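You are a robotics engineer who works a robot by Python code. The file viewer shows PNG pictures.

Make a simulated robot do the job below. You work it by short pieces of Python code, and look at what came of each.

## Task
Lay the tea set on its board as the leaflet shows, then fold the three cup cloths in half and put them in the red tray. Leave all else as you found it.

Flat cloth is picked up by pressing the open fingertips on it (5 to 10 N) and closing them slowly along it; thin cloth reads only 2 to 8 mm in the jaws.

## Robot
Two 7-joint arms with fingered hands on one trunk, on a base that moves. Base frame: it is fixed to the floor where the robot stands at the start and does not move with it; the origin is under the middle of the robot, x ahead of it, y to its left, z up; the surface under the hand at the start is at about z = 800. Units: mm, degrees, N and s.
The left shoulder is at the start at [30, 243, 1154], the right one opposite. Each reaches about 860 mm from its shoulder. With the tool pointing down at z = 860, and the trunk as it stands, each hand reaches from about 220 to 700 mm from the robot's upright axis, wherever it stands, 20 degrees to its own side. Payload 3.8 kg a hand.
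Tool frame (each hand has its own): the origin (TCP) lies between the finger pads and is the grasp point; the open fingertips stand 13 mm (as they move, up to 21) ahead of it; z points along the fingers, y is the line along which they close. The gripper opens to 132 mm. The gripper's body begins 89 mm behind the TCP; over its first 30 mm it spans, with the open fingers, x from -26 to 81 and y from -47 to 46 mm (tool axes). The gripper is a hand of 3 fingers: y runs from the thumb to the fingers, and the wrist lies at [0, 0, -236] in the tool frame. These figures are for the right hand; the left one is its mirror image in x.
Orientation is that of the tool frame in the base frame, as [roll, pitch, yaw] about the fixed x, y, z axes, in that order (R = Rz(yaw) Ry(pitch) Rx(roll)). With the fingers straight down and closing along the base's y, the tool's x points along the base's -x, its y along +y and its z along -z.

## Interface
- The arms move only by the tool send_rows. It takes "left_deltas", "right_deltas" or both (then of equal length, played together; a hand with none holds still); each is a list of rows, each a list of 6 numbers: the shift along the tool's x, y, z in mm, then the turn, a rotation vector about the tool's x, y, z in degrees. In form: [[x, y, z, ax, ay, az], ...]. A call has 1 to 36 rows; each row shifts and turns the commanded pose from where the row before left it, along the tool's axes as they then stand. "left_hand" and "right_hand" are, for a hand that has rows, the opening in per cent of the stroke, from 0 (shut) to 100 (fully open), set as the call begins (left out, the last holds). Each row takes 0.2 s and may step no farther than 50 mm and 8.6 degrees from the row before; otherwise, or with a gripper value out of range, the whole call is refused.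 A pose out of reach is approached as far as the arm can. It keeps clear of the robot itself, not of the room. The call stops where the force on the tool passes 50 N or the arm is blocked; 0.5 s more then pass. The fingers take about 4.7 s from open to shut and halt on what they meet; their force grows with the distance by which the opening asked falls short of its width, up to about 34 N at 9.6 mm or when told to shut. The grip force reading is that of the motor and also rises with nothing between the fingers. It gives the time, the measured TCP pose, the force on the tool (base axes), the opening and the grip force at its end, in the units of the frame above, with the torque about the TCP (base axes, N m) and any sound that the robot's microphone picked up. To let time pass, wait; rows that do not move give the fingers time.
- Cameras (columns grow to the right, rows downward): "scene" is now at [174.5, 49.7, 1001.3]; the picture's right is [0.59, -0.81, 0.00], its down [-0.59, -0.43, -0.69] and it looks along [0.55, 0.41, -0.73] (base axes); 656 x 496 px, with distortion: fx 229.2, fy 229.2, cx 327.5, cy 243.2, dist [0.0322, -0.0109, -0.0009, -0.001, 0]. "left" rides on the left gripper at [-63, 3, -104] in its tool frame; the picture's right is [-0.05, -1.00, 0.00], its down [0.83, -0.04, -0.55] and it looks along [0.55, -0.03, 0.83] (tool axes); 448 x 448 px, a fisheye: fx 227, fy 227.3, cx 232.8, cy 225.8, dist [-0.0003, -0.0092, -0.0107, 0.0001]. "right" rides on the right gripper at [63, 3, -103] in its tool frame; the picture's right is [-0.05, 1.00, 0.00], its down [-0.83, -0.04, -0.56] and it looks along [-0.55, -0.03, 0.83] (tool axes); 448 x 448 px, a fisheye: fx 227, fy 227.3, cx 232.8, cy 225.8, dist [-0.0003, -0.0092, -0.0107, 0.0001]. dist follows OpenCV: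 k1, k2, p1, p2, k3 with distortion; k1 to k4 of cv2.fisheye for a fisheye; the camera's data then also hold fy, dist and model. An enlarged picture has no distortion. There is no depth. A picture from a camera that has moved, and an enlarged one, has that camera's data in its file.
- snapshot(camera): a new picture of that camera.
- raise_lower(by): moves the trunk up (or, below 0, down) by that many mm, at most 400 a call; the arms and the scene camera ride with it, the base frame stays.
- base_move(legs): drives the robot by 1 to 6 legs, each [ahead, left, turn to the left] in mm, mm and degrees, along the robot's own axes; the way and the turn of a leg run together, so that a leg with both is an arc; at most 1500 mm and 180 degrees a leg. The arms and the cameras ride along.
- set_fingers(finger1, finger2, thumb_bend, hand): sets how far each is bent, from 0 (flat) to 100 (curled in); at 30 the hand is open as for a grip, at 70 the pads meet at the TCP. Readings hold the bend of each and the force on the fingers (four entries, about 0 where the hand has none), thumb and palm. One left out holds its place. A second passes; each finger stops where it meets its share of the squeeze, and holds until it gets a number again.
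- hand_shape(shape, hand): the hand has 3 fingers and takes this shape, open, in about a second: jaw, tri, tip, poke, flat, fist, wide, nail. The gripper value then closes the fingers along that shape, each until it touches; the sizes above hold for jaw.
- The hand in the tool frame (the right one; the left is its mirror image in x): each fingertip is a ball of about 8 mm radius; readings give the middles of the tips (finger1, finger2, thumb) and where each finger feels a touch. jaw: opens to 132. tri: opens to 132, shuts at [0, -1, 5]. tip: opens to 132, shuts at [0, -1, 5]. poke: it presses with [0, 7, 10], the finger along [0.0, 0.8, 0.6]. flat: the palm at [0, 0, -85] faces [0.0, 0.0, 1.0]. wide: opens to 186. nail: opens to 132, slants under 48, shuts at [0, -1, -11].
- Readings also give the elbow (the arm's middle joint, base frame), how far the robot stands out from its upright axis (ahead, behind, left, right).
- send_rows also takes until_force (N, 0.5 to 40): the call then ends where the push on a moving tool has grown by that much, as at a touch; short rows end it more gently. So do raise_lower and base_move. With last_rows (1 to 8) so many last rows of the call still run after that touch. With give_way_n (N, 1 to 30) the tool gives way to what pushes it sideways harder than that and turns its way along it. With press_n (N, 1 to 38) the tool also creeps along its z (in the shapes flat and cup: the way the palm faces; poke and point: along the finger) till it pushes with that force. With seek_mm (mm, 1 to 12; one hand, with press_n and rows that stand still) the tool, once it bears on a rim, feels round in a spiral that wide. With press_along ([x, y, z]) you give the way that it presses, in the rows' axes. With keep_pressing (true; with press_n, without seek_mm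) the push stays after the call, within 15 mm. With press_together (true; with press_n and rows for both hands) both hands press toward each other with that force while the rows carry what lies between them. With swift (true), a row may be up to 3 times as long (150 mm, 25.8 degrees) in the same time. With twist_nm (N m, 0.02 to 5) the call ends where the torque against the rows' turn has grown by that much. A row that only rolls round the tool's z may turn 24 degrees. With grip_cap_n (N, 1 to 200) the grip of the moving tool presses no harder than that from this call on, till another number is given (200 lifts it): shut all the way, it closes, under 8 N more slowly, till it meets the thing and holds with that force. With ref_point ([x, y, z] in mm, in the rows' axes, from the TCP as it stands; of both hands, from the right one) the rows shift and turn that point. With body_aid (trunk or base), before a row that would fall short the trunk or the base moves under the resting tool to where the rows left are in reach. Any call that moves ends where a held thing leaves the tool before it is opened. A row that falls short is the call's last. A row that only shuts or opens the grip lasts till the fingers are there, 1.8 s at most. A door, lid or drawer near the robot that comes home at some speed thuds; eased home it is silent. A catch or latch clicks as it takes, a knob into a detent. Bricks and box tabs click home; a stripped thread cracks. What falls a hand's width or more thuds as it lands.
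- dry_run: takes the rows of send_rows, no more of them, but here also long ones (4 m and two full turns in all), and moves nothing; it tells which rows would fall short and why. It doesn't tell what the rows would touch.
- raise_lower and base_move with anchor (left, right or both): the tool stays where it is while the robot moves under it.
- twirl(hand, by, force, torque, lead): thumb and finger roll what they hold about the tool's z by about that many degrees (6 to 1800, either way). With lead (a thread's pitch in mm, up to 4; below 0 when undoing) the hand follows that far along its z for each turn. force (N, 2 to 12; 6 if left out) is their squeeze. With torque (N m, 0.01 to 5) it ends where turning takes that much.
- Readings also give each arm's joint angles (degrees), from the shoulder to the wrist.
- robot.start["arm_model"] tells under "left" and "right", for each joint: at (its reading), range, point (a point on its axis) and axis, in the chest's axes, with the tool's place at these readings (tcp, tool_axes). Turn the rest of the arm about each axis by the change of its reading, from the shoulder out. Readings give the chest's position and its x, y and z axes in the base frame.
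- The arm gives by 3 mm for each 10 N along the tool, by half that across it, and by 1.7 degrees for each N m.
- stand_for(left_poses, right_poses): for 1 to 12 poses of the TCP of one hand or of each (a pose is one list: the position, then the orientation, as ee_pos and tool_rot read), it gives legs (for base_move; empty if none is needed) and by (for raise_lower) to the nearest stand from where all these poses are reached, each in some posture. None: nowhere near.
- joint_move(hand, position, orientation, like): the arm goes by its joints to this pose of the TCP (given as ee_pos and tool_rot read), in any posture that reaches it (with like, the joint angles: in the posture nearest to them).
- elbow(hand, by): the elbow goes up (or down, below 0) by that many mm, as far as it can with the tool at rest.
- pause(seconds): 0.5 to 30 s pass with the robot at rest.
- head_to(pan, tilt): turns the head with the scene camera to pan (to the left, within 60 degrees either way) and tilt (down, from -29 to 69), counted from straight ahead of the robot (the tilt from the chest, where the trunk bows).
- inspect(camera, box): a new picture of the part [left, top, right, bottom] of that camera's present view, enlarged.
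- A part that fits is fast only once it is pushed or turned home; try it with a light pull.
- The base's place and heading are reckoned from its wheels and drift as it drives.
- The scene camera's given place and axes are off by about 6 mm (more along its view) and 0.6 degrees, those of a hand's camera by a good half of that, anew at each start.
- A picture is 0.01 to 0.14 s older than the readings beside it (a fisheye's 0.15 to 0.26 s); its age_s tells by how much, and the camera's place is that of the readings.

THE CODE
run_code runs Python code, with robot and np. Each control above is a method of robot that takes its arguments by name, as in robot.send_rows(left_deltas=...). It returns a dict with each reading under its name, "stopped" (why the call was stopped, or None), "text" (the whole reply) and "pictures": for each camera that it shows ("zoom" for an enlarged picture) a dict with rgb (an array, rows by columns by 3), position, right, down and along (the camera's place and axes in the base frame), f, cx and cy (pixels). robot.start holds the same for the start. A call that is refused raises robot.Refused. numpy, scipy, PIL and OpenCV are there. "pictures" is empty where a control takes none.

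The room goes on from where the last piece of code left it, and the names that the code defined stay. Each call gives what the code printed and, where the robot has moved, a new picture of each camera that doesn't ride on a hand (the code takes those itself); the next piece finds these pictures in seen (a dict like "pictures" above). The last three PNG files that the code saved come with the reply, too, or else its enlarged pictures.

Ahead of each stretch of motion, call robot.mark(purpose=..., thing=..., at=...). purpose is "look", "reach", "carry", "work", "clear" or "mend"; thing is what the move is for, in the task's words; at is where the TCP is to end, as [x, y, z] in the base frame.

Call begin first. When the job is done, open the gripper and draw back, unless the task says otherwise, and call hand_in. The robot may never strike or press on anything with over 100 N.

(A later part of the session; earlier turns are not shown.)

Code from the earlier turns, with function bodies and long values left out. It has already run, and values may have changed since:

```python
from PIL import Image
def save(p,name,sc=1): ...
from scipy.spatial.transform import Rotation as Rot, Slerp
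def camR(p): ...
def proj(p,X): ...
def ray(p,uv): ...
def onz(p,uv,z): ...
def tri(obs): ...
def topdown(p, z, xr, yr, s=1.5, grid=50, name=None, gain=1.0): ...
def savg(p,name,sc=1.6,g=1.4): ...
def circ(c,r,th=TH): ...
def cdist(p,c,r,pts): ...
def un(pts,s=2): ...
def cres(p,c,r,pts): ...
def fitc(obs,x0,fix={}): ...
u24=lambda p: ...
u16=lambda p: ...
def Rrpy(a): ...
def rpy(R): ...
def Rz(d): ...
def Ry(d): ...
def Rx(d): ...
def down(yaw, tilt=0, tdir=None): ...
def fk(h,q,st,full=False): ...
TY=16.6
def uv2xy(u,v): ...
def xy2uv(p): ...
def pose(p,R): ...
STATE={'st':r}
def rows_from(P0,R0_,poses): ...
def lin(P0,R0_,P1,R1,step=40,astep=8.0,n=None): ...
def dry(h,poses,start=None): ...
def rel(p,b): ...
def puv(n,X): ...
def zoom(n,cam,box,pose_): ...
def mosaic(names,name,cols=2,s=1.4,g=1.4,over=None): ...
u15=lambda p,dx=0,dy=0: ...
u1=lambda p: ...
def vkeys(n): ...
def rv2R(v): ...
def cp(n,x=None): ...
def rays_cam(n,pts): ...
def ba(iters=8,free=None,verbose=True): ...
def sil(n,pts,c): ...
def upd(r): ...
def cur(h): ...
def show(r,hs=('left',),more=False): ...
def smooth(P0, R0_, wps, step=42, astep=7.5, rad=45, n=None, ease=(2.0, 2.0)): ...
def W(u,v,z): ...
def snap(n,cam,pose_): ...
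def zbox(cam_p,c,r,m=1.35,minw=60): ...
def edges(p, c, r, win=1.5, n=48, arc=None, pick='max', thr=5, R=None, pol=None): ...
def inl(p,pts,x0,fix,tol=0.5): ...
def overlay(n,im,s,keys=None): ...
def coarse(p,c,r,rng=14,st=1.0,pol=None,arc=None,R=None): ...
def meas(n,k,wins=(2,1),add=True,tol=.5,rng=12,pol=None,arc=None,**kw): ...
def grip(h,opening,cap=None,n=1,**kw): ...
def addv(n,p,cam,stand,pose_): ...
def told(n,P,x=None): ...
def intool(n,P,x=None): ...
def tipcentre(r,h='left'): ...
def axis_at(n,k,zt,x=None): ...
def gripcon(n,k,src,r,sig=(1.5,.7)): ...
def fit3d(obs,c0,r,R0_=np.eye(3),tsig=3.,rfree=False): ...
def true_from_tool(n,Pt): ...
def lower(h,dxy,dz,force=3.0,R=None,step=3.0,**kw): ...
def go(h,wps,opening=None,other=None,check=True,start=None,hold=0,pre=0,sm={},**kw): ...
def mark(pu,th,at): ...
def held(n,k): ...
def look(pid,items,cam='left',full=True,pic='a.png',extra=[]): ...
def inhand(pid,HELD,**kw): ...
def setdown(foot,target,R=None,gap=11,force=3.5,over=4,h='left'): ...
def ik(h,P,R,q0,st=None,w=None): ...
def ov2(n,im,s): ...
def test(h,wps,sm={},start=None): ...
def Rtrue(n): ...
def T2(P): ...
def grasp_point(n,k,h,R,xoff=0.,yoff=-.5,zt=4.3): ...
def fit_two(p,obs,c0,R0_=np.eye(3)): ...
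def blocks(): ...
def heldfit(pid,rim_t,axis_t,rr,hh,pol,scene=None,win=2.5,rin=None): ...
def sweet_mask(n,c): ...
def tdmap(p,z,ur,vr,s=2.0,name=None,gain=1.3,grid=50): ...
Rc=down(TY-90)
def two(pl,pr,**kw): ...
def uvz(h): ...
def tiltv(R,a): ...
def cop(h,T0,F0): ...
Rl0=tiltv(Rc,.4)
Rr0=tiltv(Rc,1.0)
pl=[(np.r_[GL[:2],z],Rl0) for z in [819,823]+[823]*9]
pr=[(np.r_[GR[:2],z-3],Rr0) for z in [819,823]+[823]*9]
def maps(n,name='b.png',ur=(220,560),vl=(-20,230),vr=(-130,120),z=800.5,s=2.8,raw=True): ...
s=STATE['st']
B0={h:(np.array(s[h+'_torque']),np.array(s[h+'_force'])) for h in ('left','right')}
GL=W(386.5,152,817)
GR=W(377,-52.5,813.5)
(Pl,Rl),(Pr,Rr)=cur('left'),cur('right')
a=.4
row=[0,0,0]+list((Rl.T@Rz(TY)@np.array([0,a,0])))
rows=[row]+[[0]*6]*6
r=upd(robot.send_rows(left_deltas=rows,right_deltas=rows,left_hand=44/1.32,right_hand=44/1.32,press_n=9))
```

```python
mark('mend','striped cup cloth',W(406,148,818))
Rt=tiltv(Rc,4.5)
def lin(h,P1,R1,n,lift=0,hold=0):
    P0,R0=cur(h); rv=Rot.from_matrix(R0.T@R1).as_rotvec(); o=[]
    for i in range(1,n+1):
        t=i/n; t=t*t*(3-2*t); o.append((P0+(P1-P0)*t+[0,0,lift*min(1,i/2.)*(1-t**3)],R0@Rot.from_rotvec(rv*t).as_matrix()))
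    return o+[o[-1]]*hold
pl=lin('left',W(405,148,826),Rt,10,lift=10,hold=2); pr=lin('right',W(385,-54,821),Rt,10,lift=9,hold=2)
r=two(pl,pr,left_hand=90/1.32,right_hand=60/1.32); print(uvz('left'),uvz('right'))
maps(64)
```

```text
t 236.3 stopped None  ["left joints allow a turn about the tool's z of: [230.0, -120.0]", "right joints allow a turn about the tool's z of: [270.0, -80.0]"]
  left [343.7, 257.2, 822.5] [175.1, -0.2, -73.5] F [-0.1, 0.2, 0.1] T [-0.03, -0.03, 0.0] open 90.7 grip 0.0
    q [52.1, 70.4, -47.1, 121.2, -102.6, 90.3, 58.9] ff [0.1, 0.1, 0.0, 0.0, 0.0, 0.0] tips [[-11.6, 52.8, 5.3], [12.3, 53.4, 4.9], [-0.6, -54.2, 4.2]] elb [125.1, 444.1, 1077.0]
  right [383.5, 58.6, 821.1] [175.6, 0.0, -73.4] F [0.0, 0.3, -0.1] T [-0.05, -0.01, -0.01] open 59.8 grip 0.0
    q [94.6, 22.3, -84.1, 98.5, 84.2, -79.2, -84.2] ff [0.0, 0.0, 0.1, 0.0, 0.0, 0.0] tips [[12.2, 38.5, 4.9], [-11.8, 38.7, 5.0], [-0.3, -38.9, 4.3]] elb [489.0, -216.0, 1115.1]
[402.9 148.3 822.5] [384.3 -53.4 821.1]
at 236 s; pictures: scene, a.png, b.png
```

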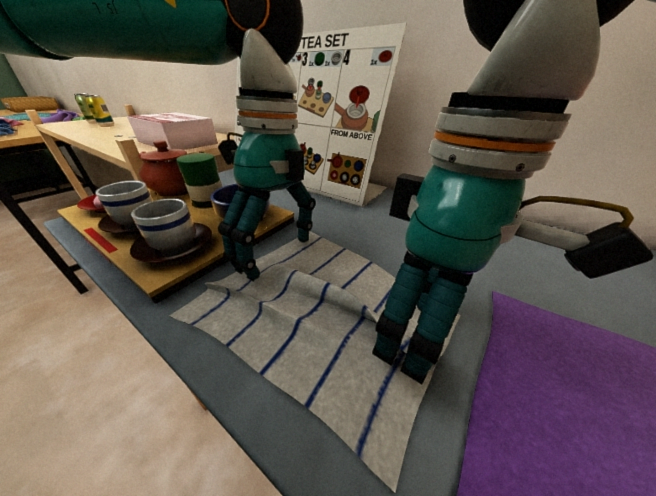

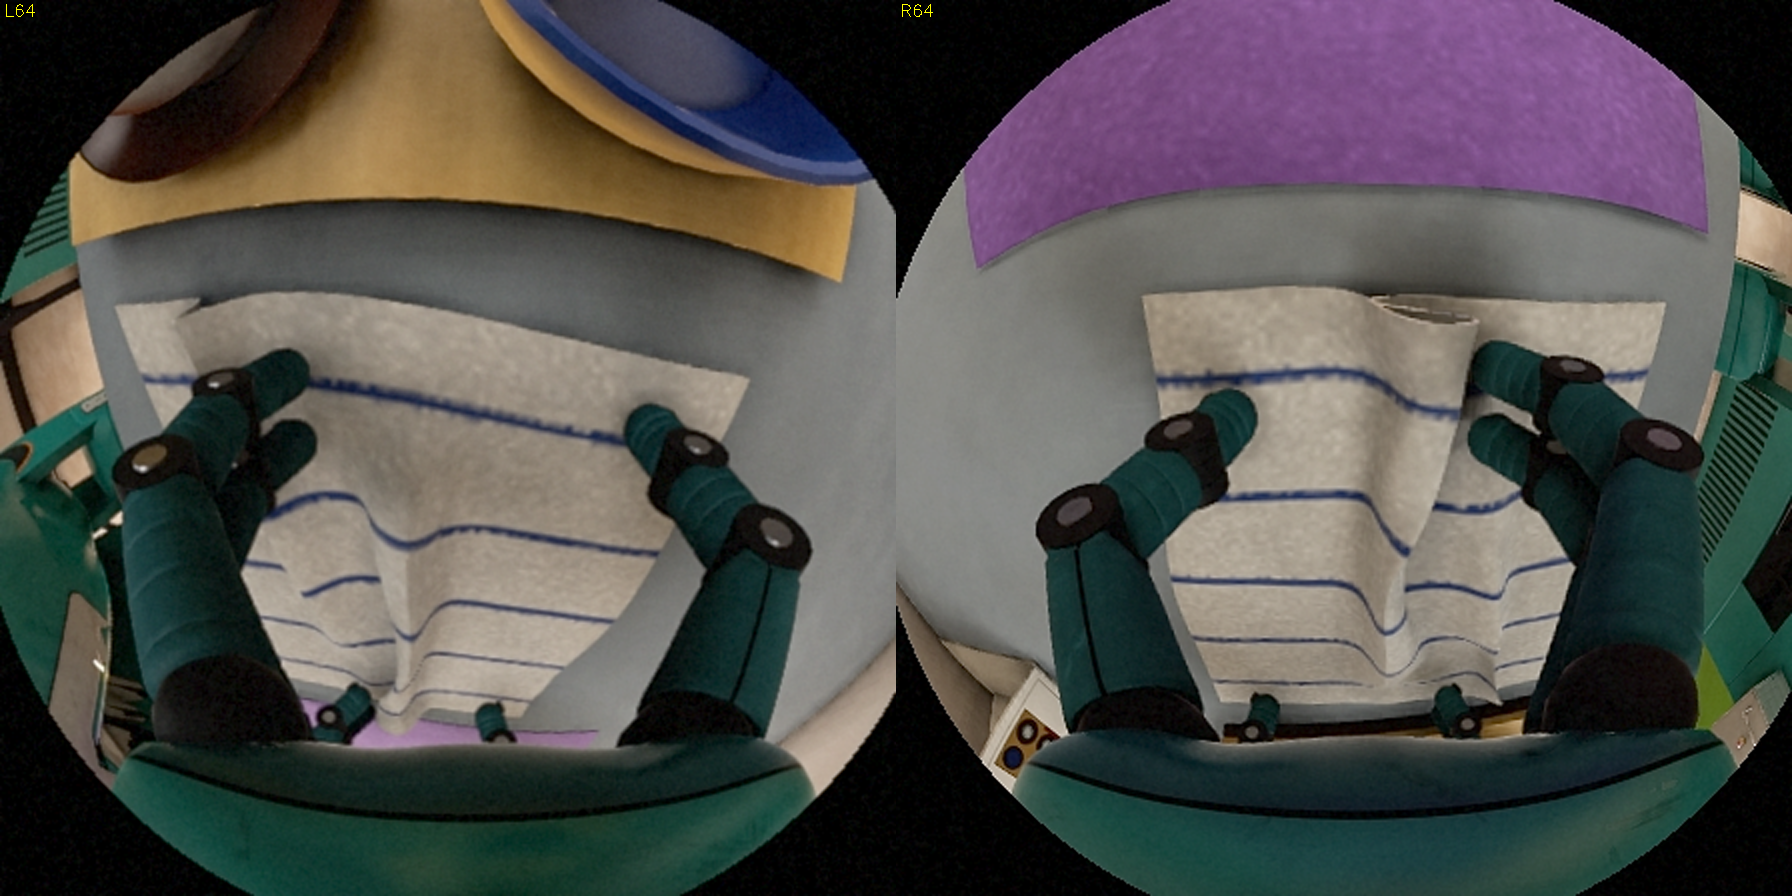

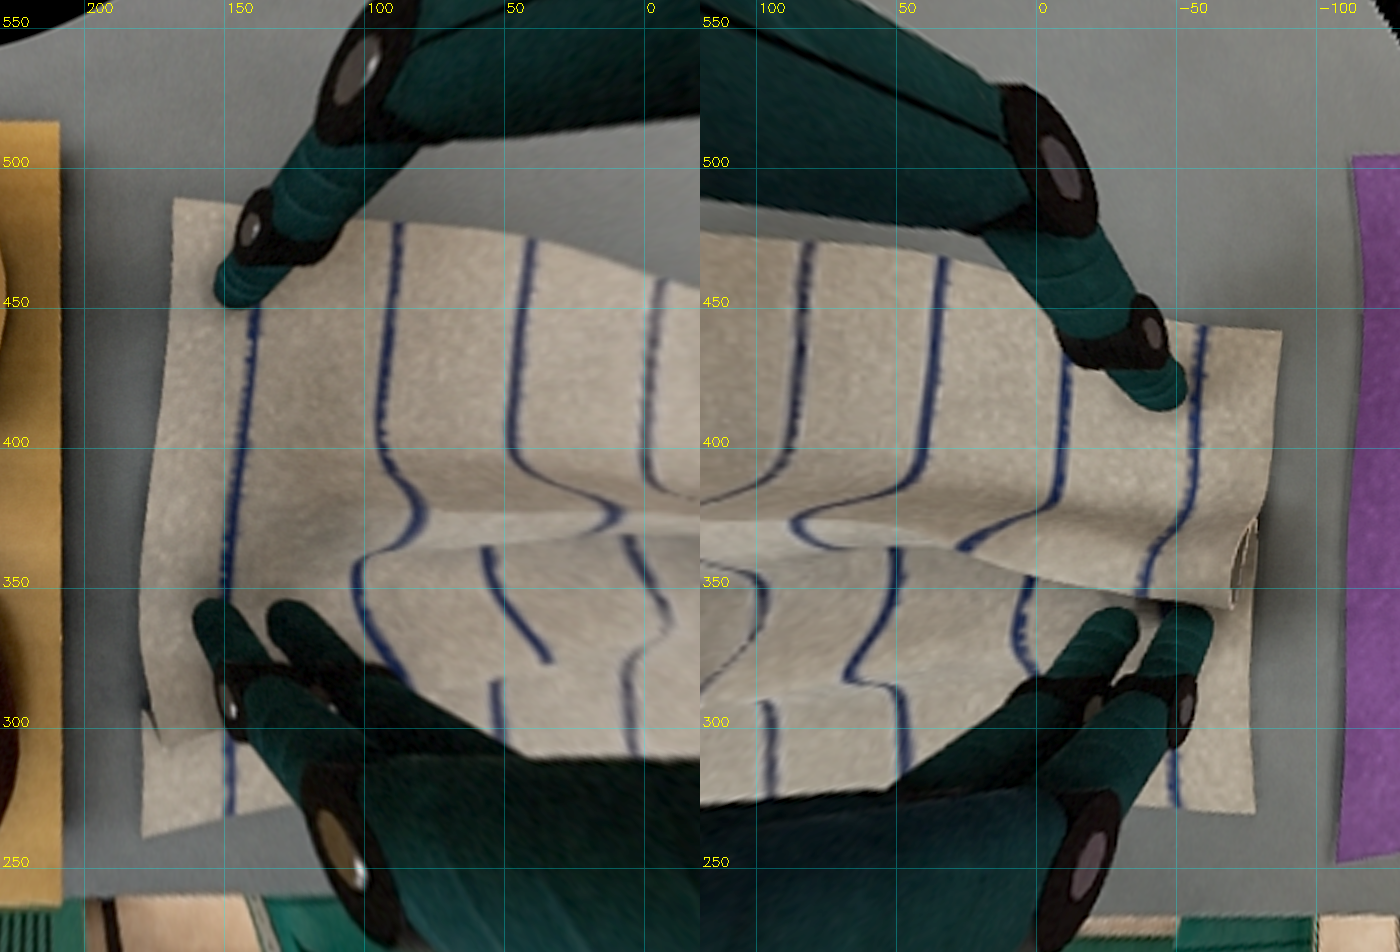

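```python
(Pl,Rl),(Pr,Rr)=cur('left'),cur('right')
mark('mend','striped cup cloth',W(414,152,821))
r=two([(Pl+[0,0,-1],Rl)]*3,[(Pr+[0,0,-4],Rr)]*3,press_n=4); print(uvz('left'),uvz('right'))
(Pl,Rl),(Pr,Rr)=cur('left'),cur('right'); n=13
pl=[(Pl+W(10,5,1.6)*i/n,Rl) for i in range(1,n+1)]; pr=[(Pr+W(48,2,2.8)*i/n,Rr) for i in range(1,n+1)]
r=two(pl+[pl[-1]],pr+[pr[-1]],left_hand=100,right_hand=100,press_n=4); print(uvz('left'),uvz('right'))
maps(65)
```

```text
t 237.4 stopped None  ["left joints allow a turn about the tool's z of: [230.0, -120.0]", "right joints allow a turn about the tool's z of: [270.0, -80.0]"]
  left [343.6, 257.3, 818.2] [175.4, -0.1, -73.5] F [-0.4, 0.6, 4.6] T [0.07, -0.24, 0.04] open 90.4 grip 0.0
    q [51.6, 70.1, -47.4, 121.1, -103.5, 89.8, 58.9] ff [0.0, 0.1, 0.1, 0.1, 2.1, 0.1] tips [[-11.6, 52.8, 5.3], [12.3, 53.4, 4.9], [-0.6, -54.2, 4.2]] elb [124.2, 443.0, 1075.0]
  right [383.8, 58.8, 814.0] [176.0, 0.1, -73.5] F [-0.3, -0.2, 4.3] T [-0.04, -0.21, -0.03] open 59.8 grip 0.0
    q [94.0, 22.0, -84.7, 98.1, 83.1, -78.7, -84.2] ff [0.1, 0.0, 0.1, 0.0, 0.0, 0.0] tips [[12.2, 38.5, 4.9], [-11.8, 38.7, 5.0], [0.1, -38.2, 4.1]] elb [488.1, -215.8, 1111.0]
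[402.8 148.4 818.2] [384.6 -53.3 814. ]
t 240.6 stopped None  ["left joints allow a turn about the tool's z of: [230.0, -120.0]", "right joints allow a turn about the tool's z of: [270.0, -70.0]"]
  left [352.3, 264.7, 820.1] [175.5, -0.2, -73.6] F [-1.4, -0.5, 3.9] T [0.03, -0.24, -0.02] open 131.8 grip 0.1
    q [52.3, 70.1, -47.1, 119.0, -102.9, 89.9, 57.0] ff [0.0, 0.1, 0.0, 0.0, 0.1, 0.1] tips [[-11.7, 74.0, 4.9], [12.1, 73.8, 6.3], [-0.2, -74.0, 5.3]] elb [126.1, 443.0, 1076.9]
  right [428.8, 75.3, 813.0] [175.9, 0.0, -73.5] F [-0.6, -0.6, 2.3] T [-0.05, -0.27, -0.08] open 130.3 grip 0.1
    q [94.1, 20.9, -83.4, 87.7, 85.1, -79.0, -93.7] ff [0.0, 0.1, 0.0, 0.1, 2.5, 0.0] tips [[11.9, 73.1, 5.6], [-11.7, 74.4, 4.6], [-0.2, -75.3, 4.8]] elb [486.0, -209.0, 1110.9]
[413.2 153.  820.1] [432.4 -50.3 813. ]
at 241 s; pictures: scene, a.png, b.png
```

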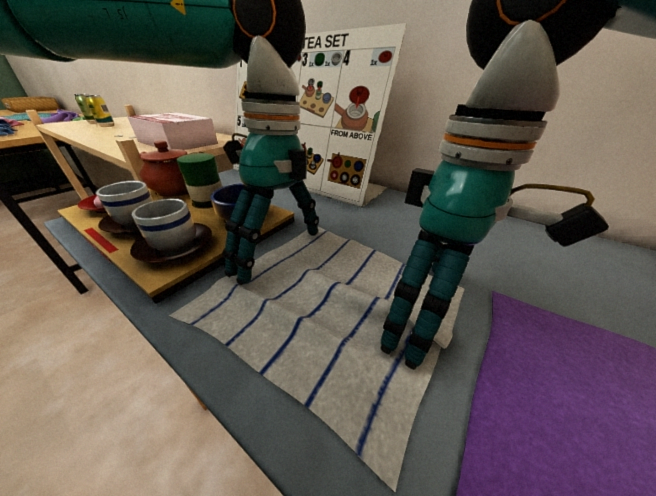

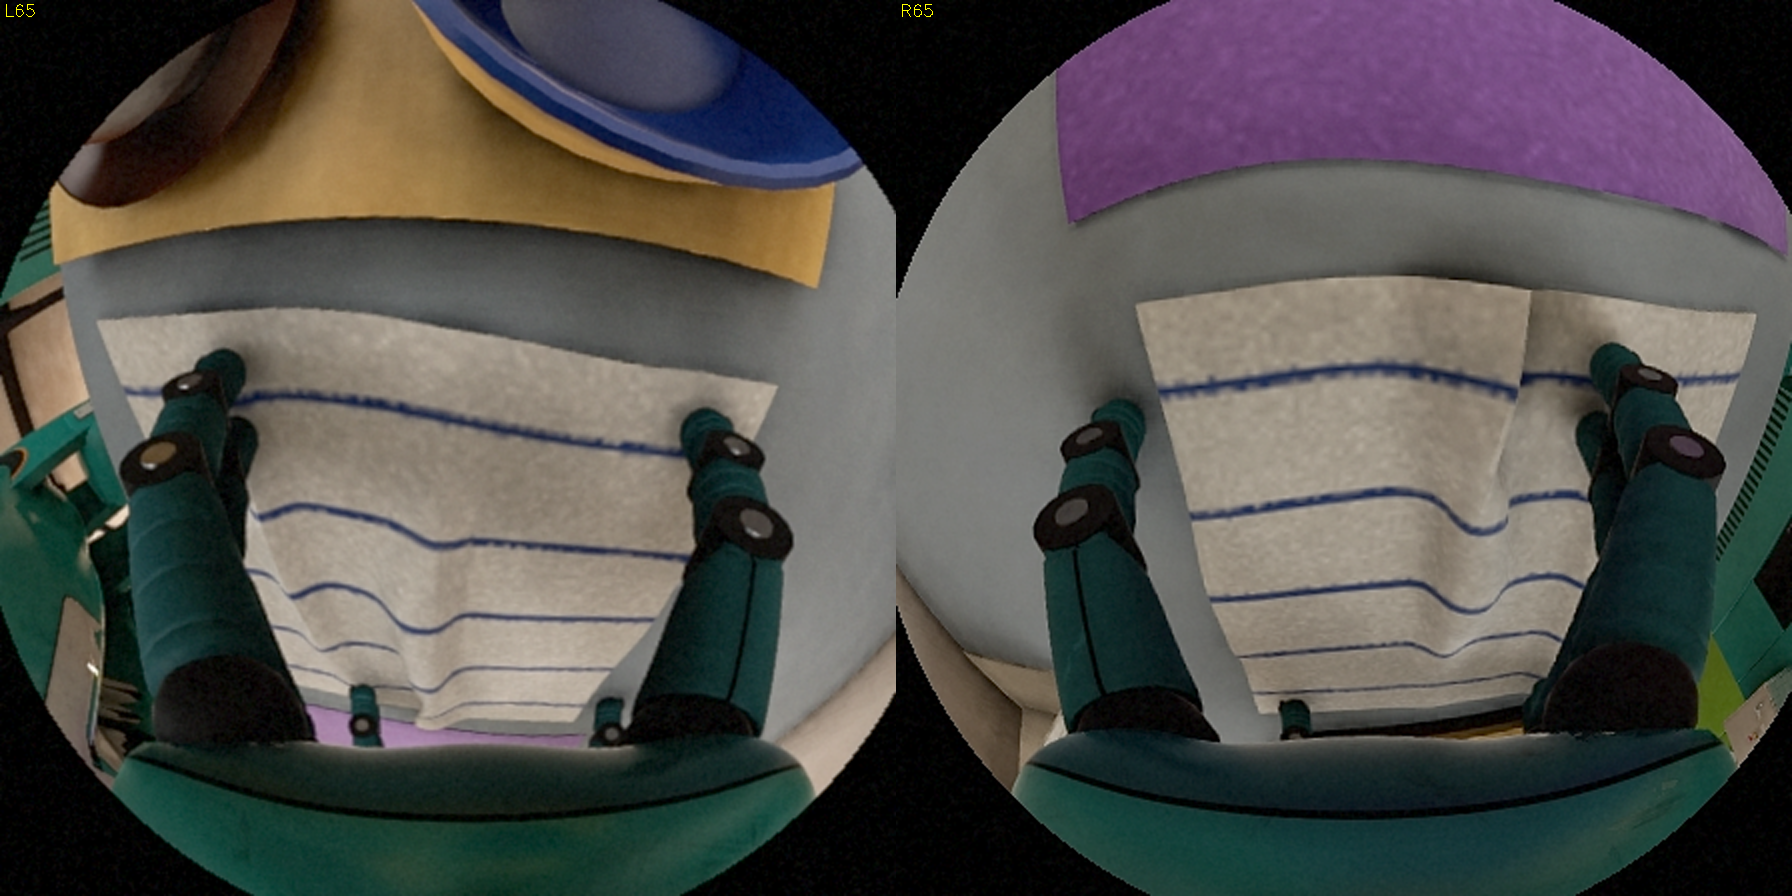

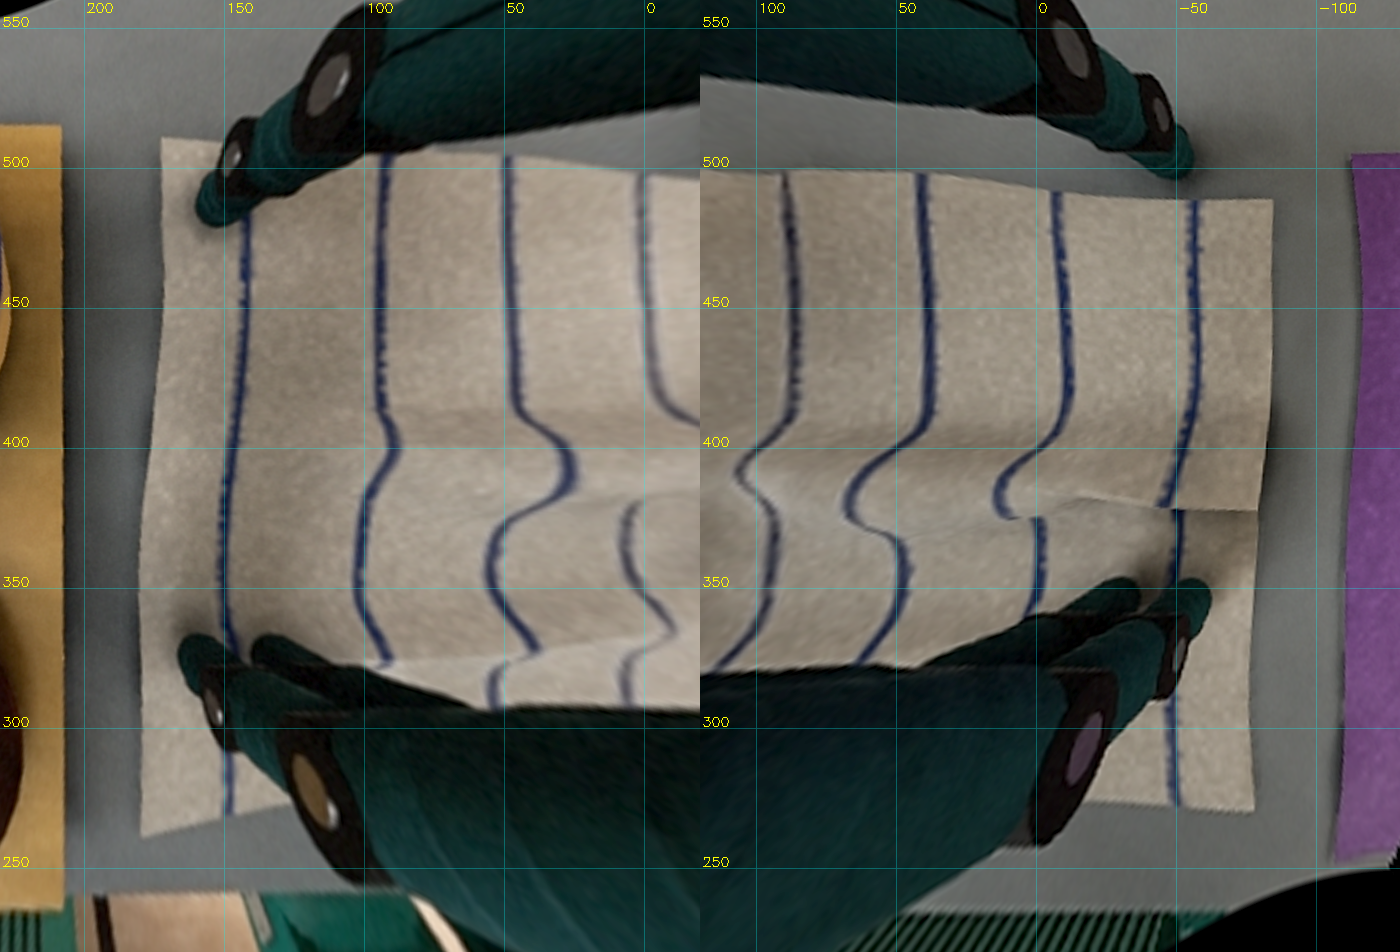

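```python
R1=tiltv(Rc,1.0)
GL=W(354,149,818); GR=W(358,-52,815)
mark('mend','striped cup cloth',GL)
pl=lin('left',GL+[0,0,22],R1,5,lift=12); pr=lin('right',GR+[0,0,24],R1,5,lift=14)
r=two(pl,pr)
r=upd(robot.set_fingers(finger1=70,finger2=70,thumb_bend=31,hand='left')); show(r,('left',)); print(r['left_bend'])
r=upd(robot.set_fingers(finger1=70,finger2=70,thumb_bend=40,hand='right')); show(r,('left','right')); print(r['left_bend'],r['right_bend'])
print(uvz('left'),uvz('right'))
maps(66)
```

```text
t 242.1 stopped None  ["left joints allow a turn about the tool's z of: [240.0, -110.0]", "right joints allow a turn about the tool's z of: [260.0, -90.0]"]
  left [296.7, 244.3, 838.7] [178.6, 0.3, -73.2] F [0.1, 0.3, 0.2] T [-0.05, 0.01, 0.0] open 131.8 grip 0.0
    q [47.2, 77.1, -44.5, 135.1, -104.7, 88.1, 67.1] ff [0.0, 0.1, 0.0, 0.1, 0.1, 0.0] tips [[-11.7, 74.0, 4.9], [12.1, 73.8, 6.3], [0.0, -74.3, 3.4]] elb [90.9, 455.0, 1097.0]
  right [358.6, 52.2, 838.6] [178.5, -0.1, -73.5] F [-0.1, 0.7, -0.1] T [-0.13, -0.03, -0.01] open 131.0 grip 0.0
    q [95.9, 22.2, -83.3, 106.0, 81.4, -81.5, -76.0] ff [0.0, 0.1, 0.0, 0.1, 0.0, 0.0] tips [[11.9, 73.1, 5.6], [-11.7, 74.4, 4.6], [0.3, -75.4, 4.9]] elb [488.9, -213.2, 1123.1]
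t 243.3 stopped None  []
  left [296.8, 244.2, 838.6] [178.5, 0.2, -73.2] F [-0.1, 0.5, 0.2] T [-0.07, -0.02, 0.0] open 70.2 grip 0.1
    q [47.3, 77.0, -44.5, 135.1, -104.6, 88.1, 67.0] ff [0.0, 0.1, 0.1, 0.1, 0.0, 0.1] tips [[-11.4, 10.3, 6.2], [12.4, 11.3, 6.2], [0.2, -73.6, 3.9]] elb [90.9, 455.0, 1097.0]
[69.0, 68.0, 33.0]
t 244.6 stopped None  []
  left [296.7, 244.2, 838.5] [178.5, 0.2, -73.2] F [-0.1, 0.4, 0.3] T [-0.06, -0.02, 0.0] open 70.2 grip 0.2
    q [47.2, 77.0, -44.5, 135.0, -104.6, 88.1, 67.0] ff [0.1, 0.0, 0.0, 0.0, 0.0, 0.0] tips [[-11.8, 8.0, 4.5], [12.4, 8.0, 4.4], [-1.0, -76.7, 3.8]] elb [90.9, 455.0, 1097.0]
  right [358.6, 52.3, 838.4] [178.4, -0.2, -73.5] F [-0.2, 0.5, 0.1] T [-0.09, -0.04, -0.01] open 53.6 grip 0.0
    q [95.9, 22.2, -83.3, 105.9, 81.5, -81.5, -76.1] ff [0.0, 0.0, 0.0, 0.0, 0.0, 0.0] tips [[12.3, 8.7, 4.7], [-12.3, 8.9, 4.3], [-0.5, -58.3, 3.9]] elb [488.9, -213.2, 1123.1]
[70.0, 70.0, 31.0] [70.0, 70.0, 42.0]
[354.1 149.3 838.5] [358.6 -52.3 838.4]
at 245 s; pictures: scene, a.png, b.png
```

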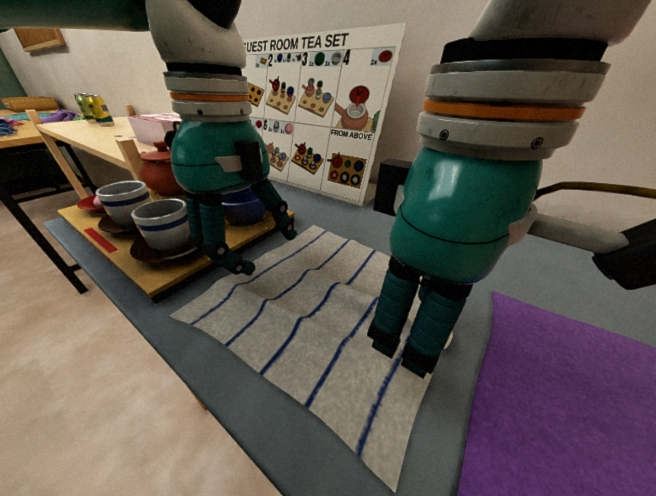

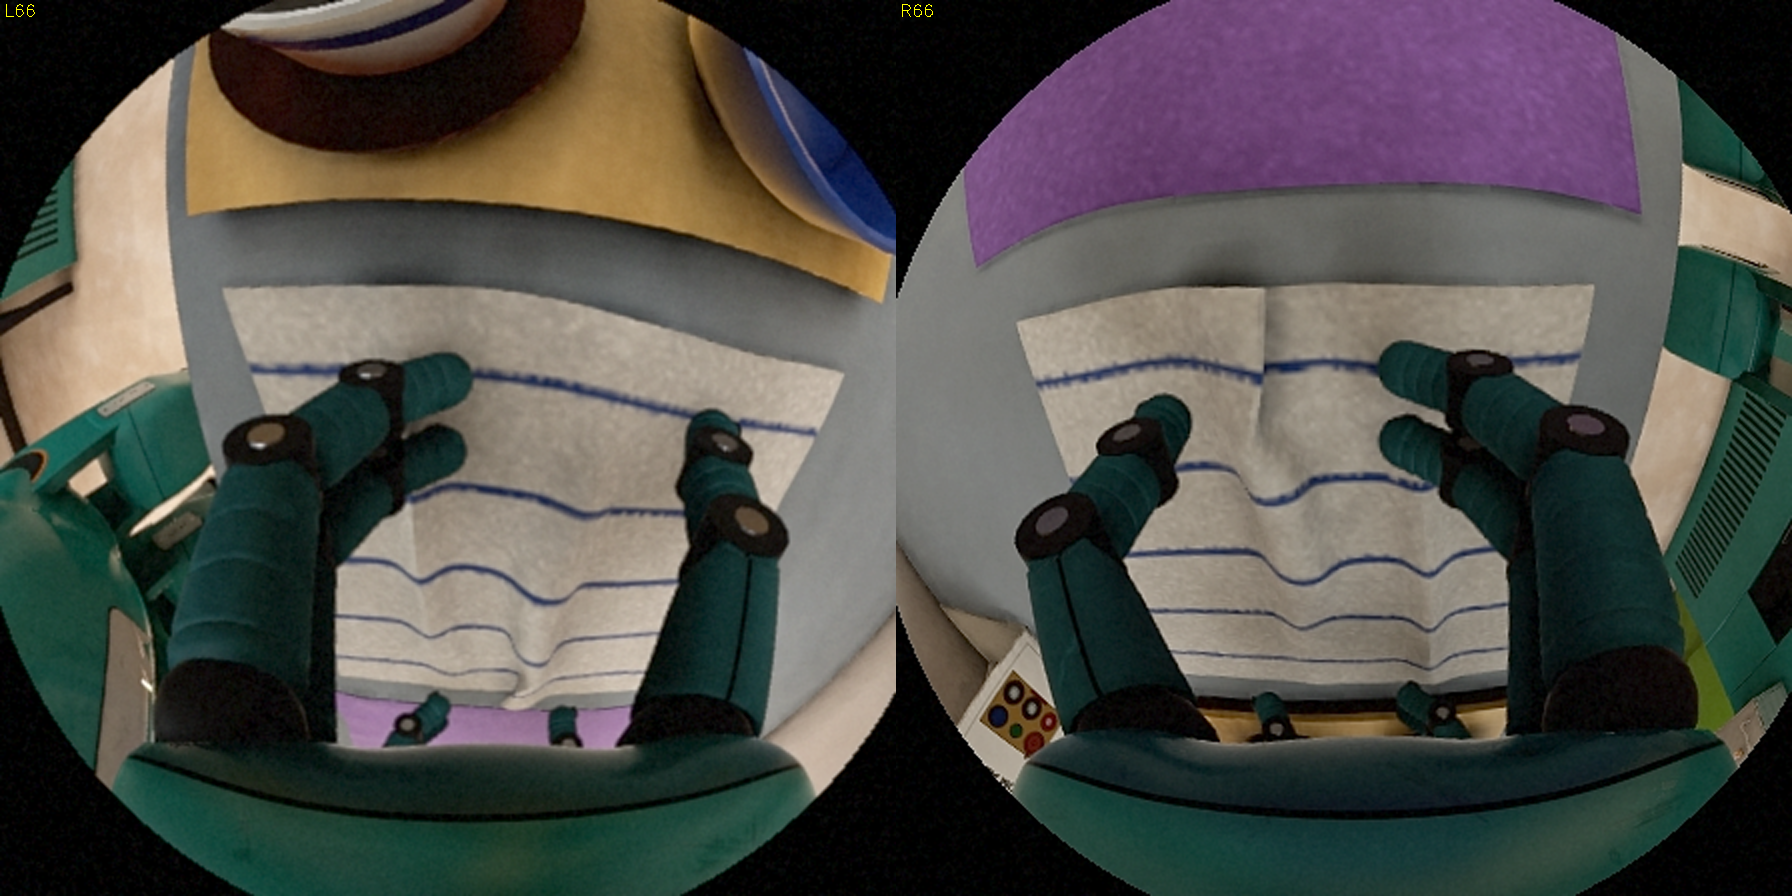

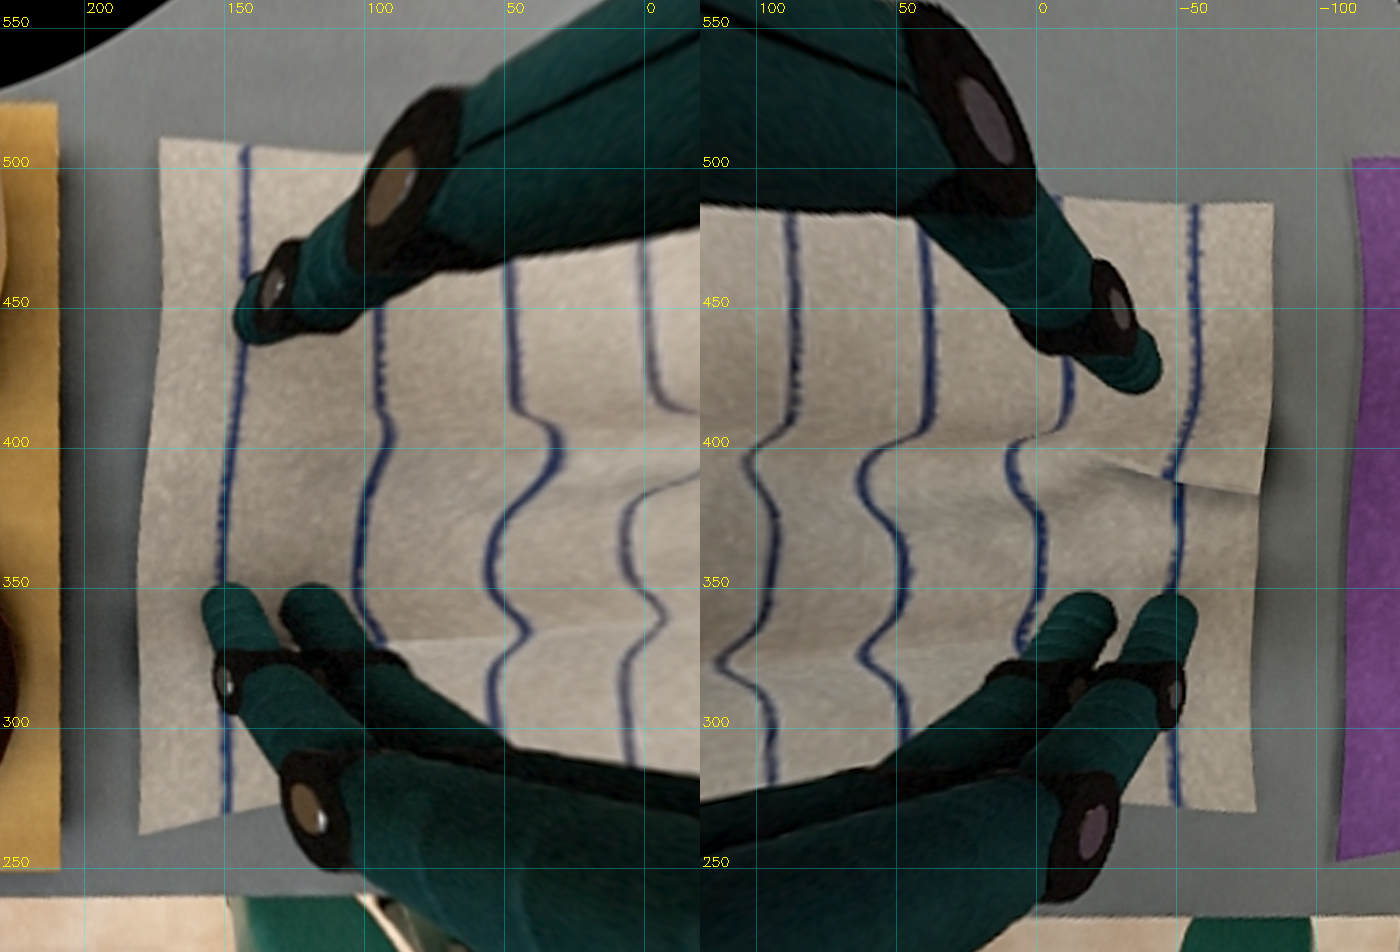

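```python
s=STATE['st']; B0={h:(np.array(s[h+'_torque']),np.array(s[h+'_force'])) for h in ('left','right')}
GL=W(354,148,818.5); GR=W(364.5,-52,815.5)
mark('work','striped cup cloth',GL-[0,0,3])
R1=tiltv(Rc,0.8)
pl=lin('left',GL,R1,4,hold=4); pr=lin('right',GR,R1,4,hold=4)
r=two(pl[:4],pr[:4])
Z=[[0]*6]*5
r=upd(robot.send_rows(left_deltas=Z,right_deltas=Z,press_n=8)); show(r,('left','right')); print(uvz('left'),uvz('right'))
for h in B0: print(h,cop(h,*B0[h]))
maps(67)
```

```text
t 245.8 stopped None  ["left joints allow a turn about the tool's z of: [240.0, -120.0]", "right joints allow a turn about the tool's z of: [260.0, -90.0]"]
  left [296.8, 243.2, 818.6] [179.1, 0.1, -73.2] F [-0.2, 0.3, 0.2] T [-0.06, -0.05, 0.0] open 70.2 grip 0.1
    q [45.2, 75.6, -46.1, 134.2, -108.8, 86.4, 66.8] ff [0.1, 0.0, 0.1, 0.0, 0.1, 0.1] tips [[-11.8, 8.0, 4.5], [12.4, 8.0, 4.4], [-1.0, -76.7, 3.8]] elb [89.3, 452.9, 1086.1]
  right [363.7, 53.9, 815.2] [179.3, 0.4, -73.0] F [-0.3, 0.8, -0.3] T [-0.14, -0.04, -0.01] open 53.3 grip 0.1
    q [93.9, 21.7, -85.3, 104.5, 78.2, -79.4, -77.3] ff [0.0, 0.0, 0.1, 0.1, 0.0, 0.0] tips [[11.9, 7.8, 4.7], [-11.4, 8.1, 5.1], [-0.5, -58.3, 3.9]] elb [487.1, -214.9, 1110.2]
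t 247.2 stopped None  ["left joints allow a turn about the tool's z of: [240.0, -120.0]", "right joints allow a turn about the tool's z of: [260.0, -90.0]"]
  left [295.8, 242.8, 814.8] [179.3, 0.3, -73.2] F [-1.6, 1.1, 9.1] T [0.04, 0.01, 0.02] open 70.2 grip 0.0
    q [44.8, 75.2, -46.5, 134.1, -109.7, 86.3, 66.8] ff [0.0, 0.1, 0.0, 0.1, 0.0, 0.0] tips [[-12.2, 6.4, 4.7], [12.0, 7.2, 4.4], [0.1, -77.4, 3.4]] elb [88.0, 453.1, 1082.8]
  right [362.5, 53.4, 811.2] [179.2, 0.4, -73.0] F [-0.7, -2.1, 8.8] T [-0.21, 0.01, 0.0] open 52.2 grip 0.1
    q [93.5, 21.4, -85.6, 104.1, 77.8, -79.2, -77.4] ff [0.1, 0.0, 0.0, 0.0, 0.1, 0.0] tips [[11.9, 6.6, 4.3], [-12.4, 7.6, 5.5], [-0.5, -58.3, 3.9]] elb [486.0, -214.0, 1107.0]
[352.8 148.2 814.8] [362.6 -52.4 811.2]
left Fz 8.8 cop u -0 v 12
right Fz 8.7 cop u -9 v -12
at 247 s; pictures: scene, a.png, b.png
```

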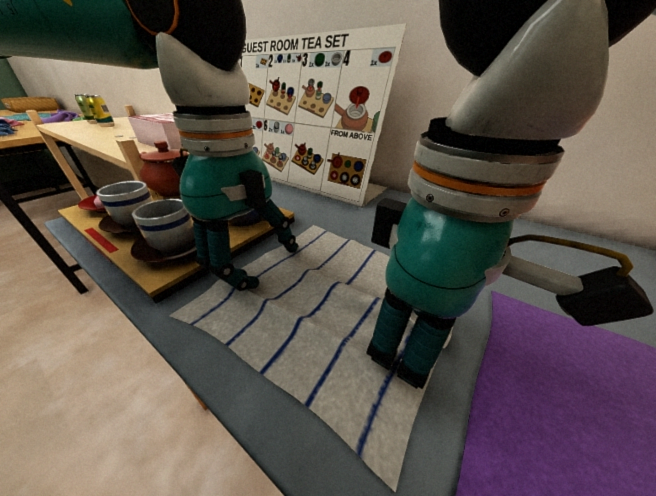

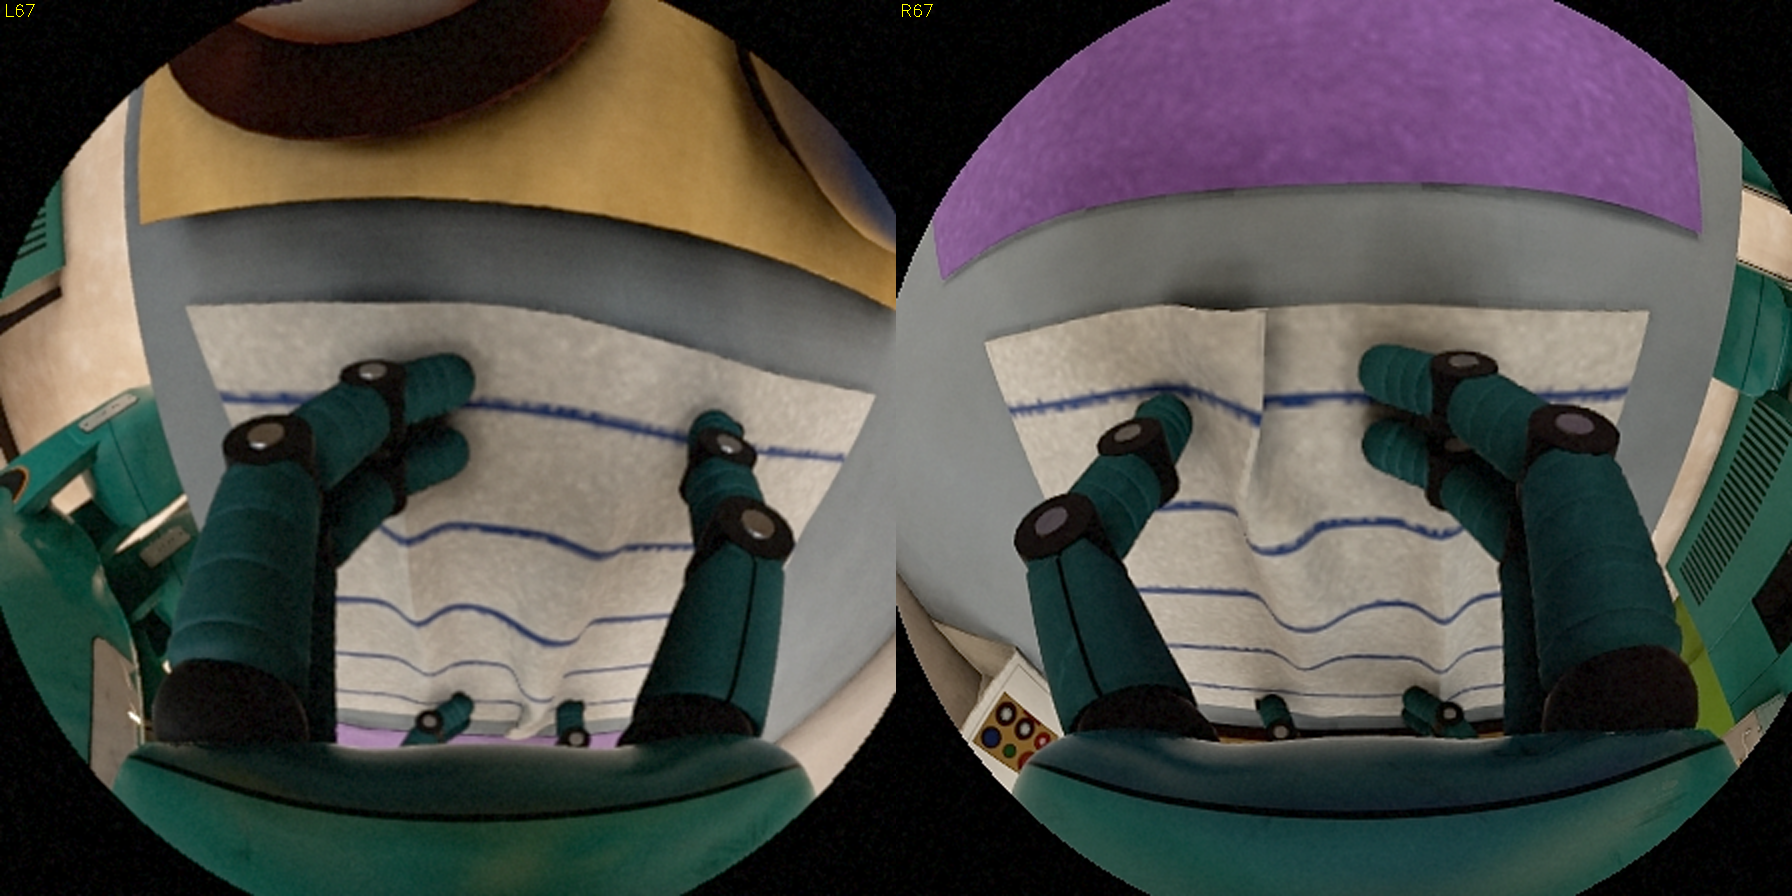

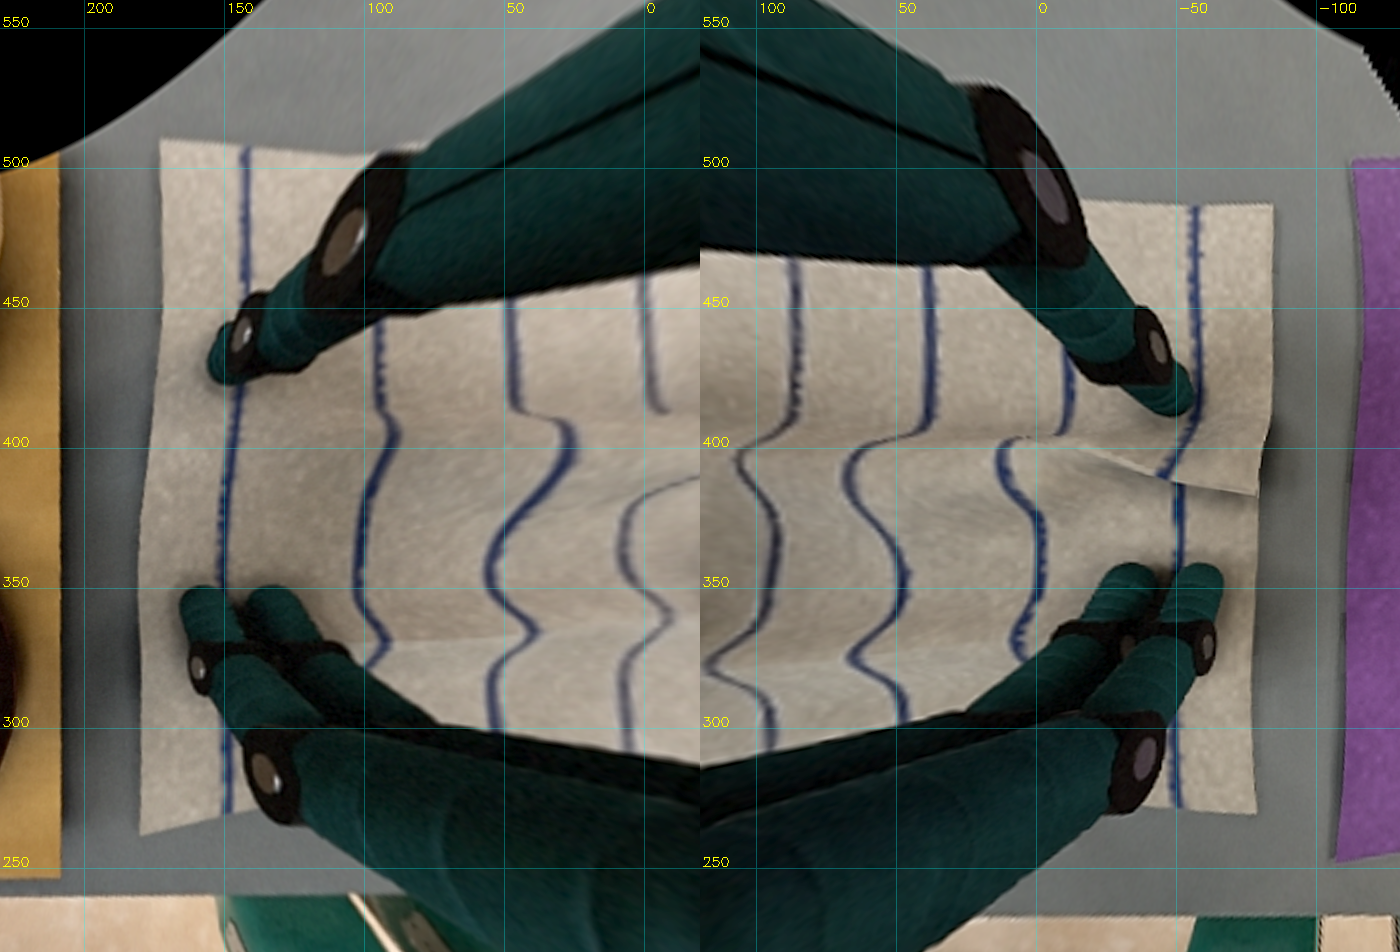

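```python
(Pl,Rl),(Pr,Rr)=cur('left'),cur('right')
def tiltrows(al,ar,n=3,press=8):
    rr={}
    for h,a in (('left',al),('right',ar)):
        R=cur(h)[1]; rr[h+'_deltas']=[[0,0,0]+list(R.T@Rz(TY)@np.array([0,a,0]))]+[[0]*6]*(n-1)
    r=upd(robot.send_rows(**rr,press_n=press)); print(r['stopped'],uvz('left'),uvz('right'),[cop(h,*B0[h]) for h in B0]); return r
tiltrows(.9,1.4,4)
def thumb(h,b):
    r=upd(robot.set_fingers(thumb_bend=b,hand=h)); print(h,r['stopped'],r[h+'_bend'],r[h+'_fingertips'],'grip',r[h+'_grasp_force'],'F',r[h+'_force'],cop(h,*B0[h]),r[h+'_finger forces'],uvz(h)); return r
thumb('left',44); thumb('right',52)
maps(68)
```

```text
None [353.3 148.  815.1] [363.3 -52.2 811.7] ['Fz 7.5 cop u 22 v 9', 'Fz 8.1 cop u 10 v -7']
left None [70.0, 70.0, 45.0] [[-11.8, 7.7, 5.2], [11.3, 7.5, 5.3], [0.2, -53.6, 2.4]] grip 0.0 F [-0.8, 1.5, 7.4] Fz 7.1 cop u 6 v 11 [0.0, 0.1, 0.0, 0.0, 0.0, 0.0] [353.5 148.1 814.8]
right None [70.0, 70.0, 50.0] [[12.2, 7.7, 5.5], [-12.2, 7.8, 5.3], [-0.6, -41.1, 3.8]] grip 0.1 F [0.6, -0.5, 7.1] Fz 7.0 cop u 11 v -9 [0.0, 0.0, 0.1, 0.1, 0.0, 0.0] [363.9 -52.3 811.8]
at 250 s; pictures: scene, a.png, b.png
```

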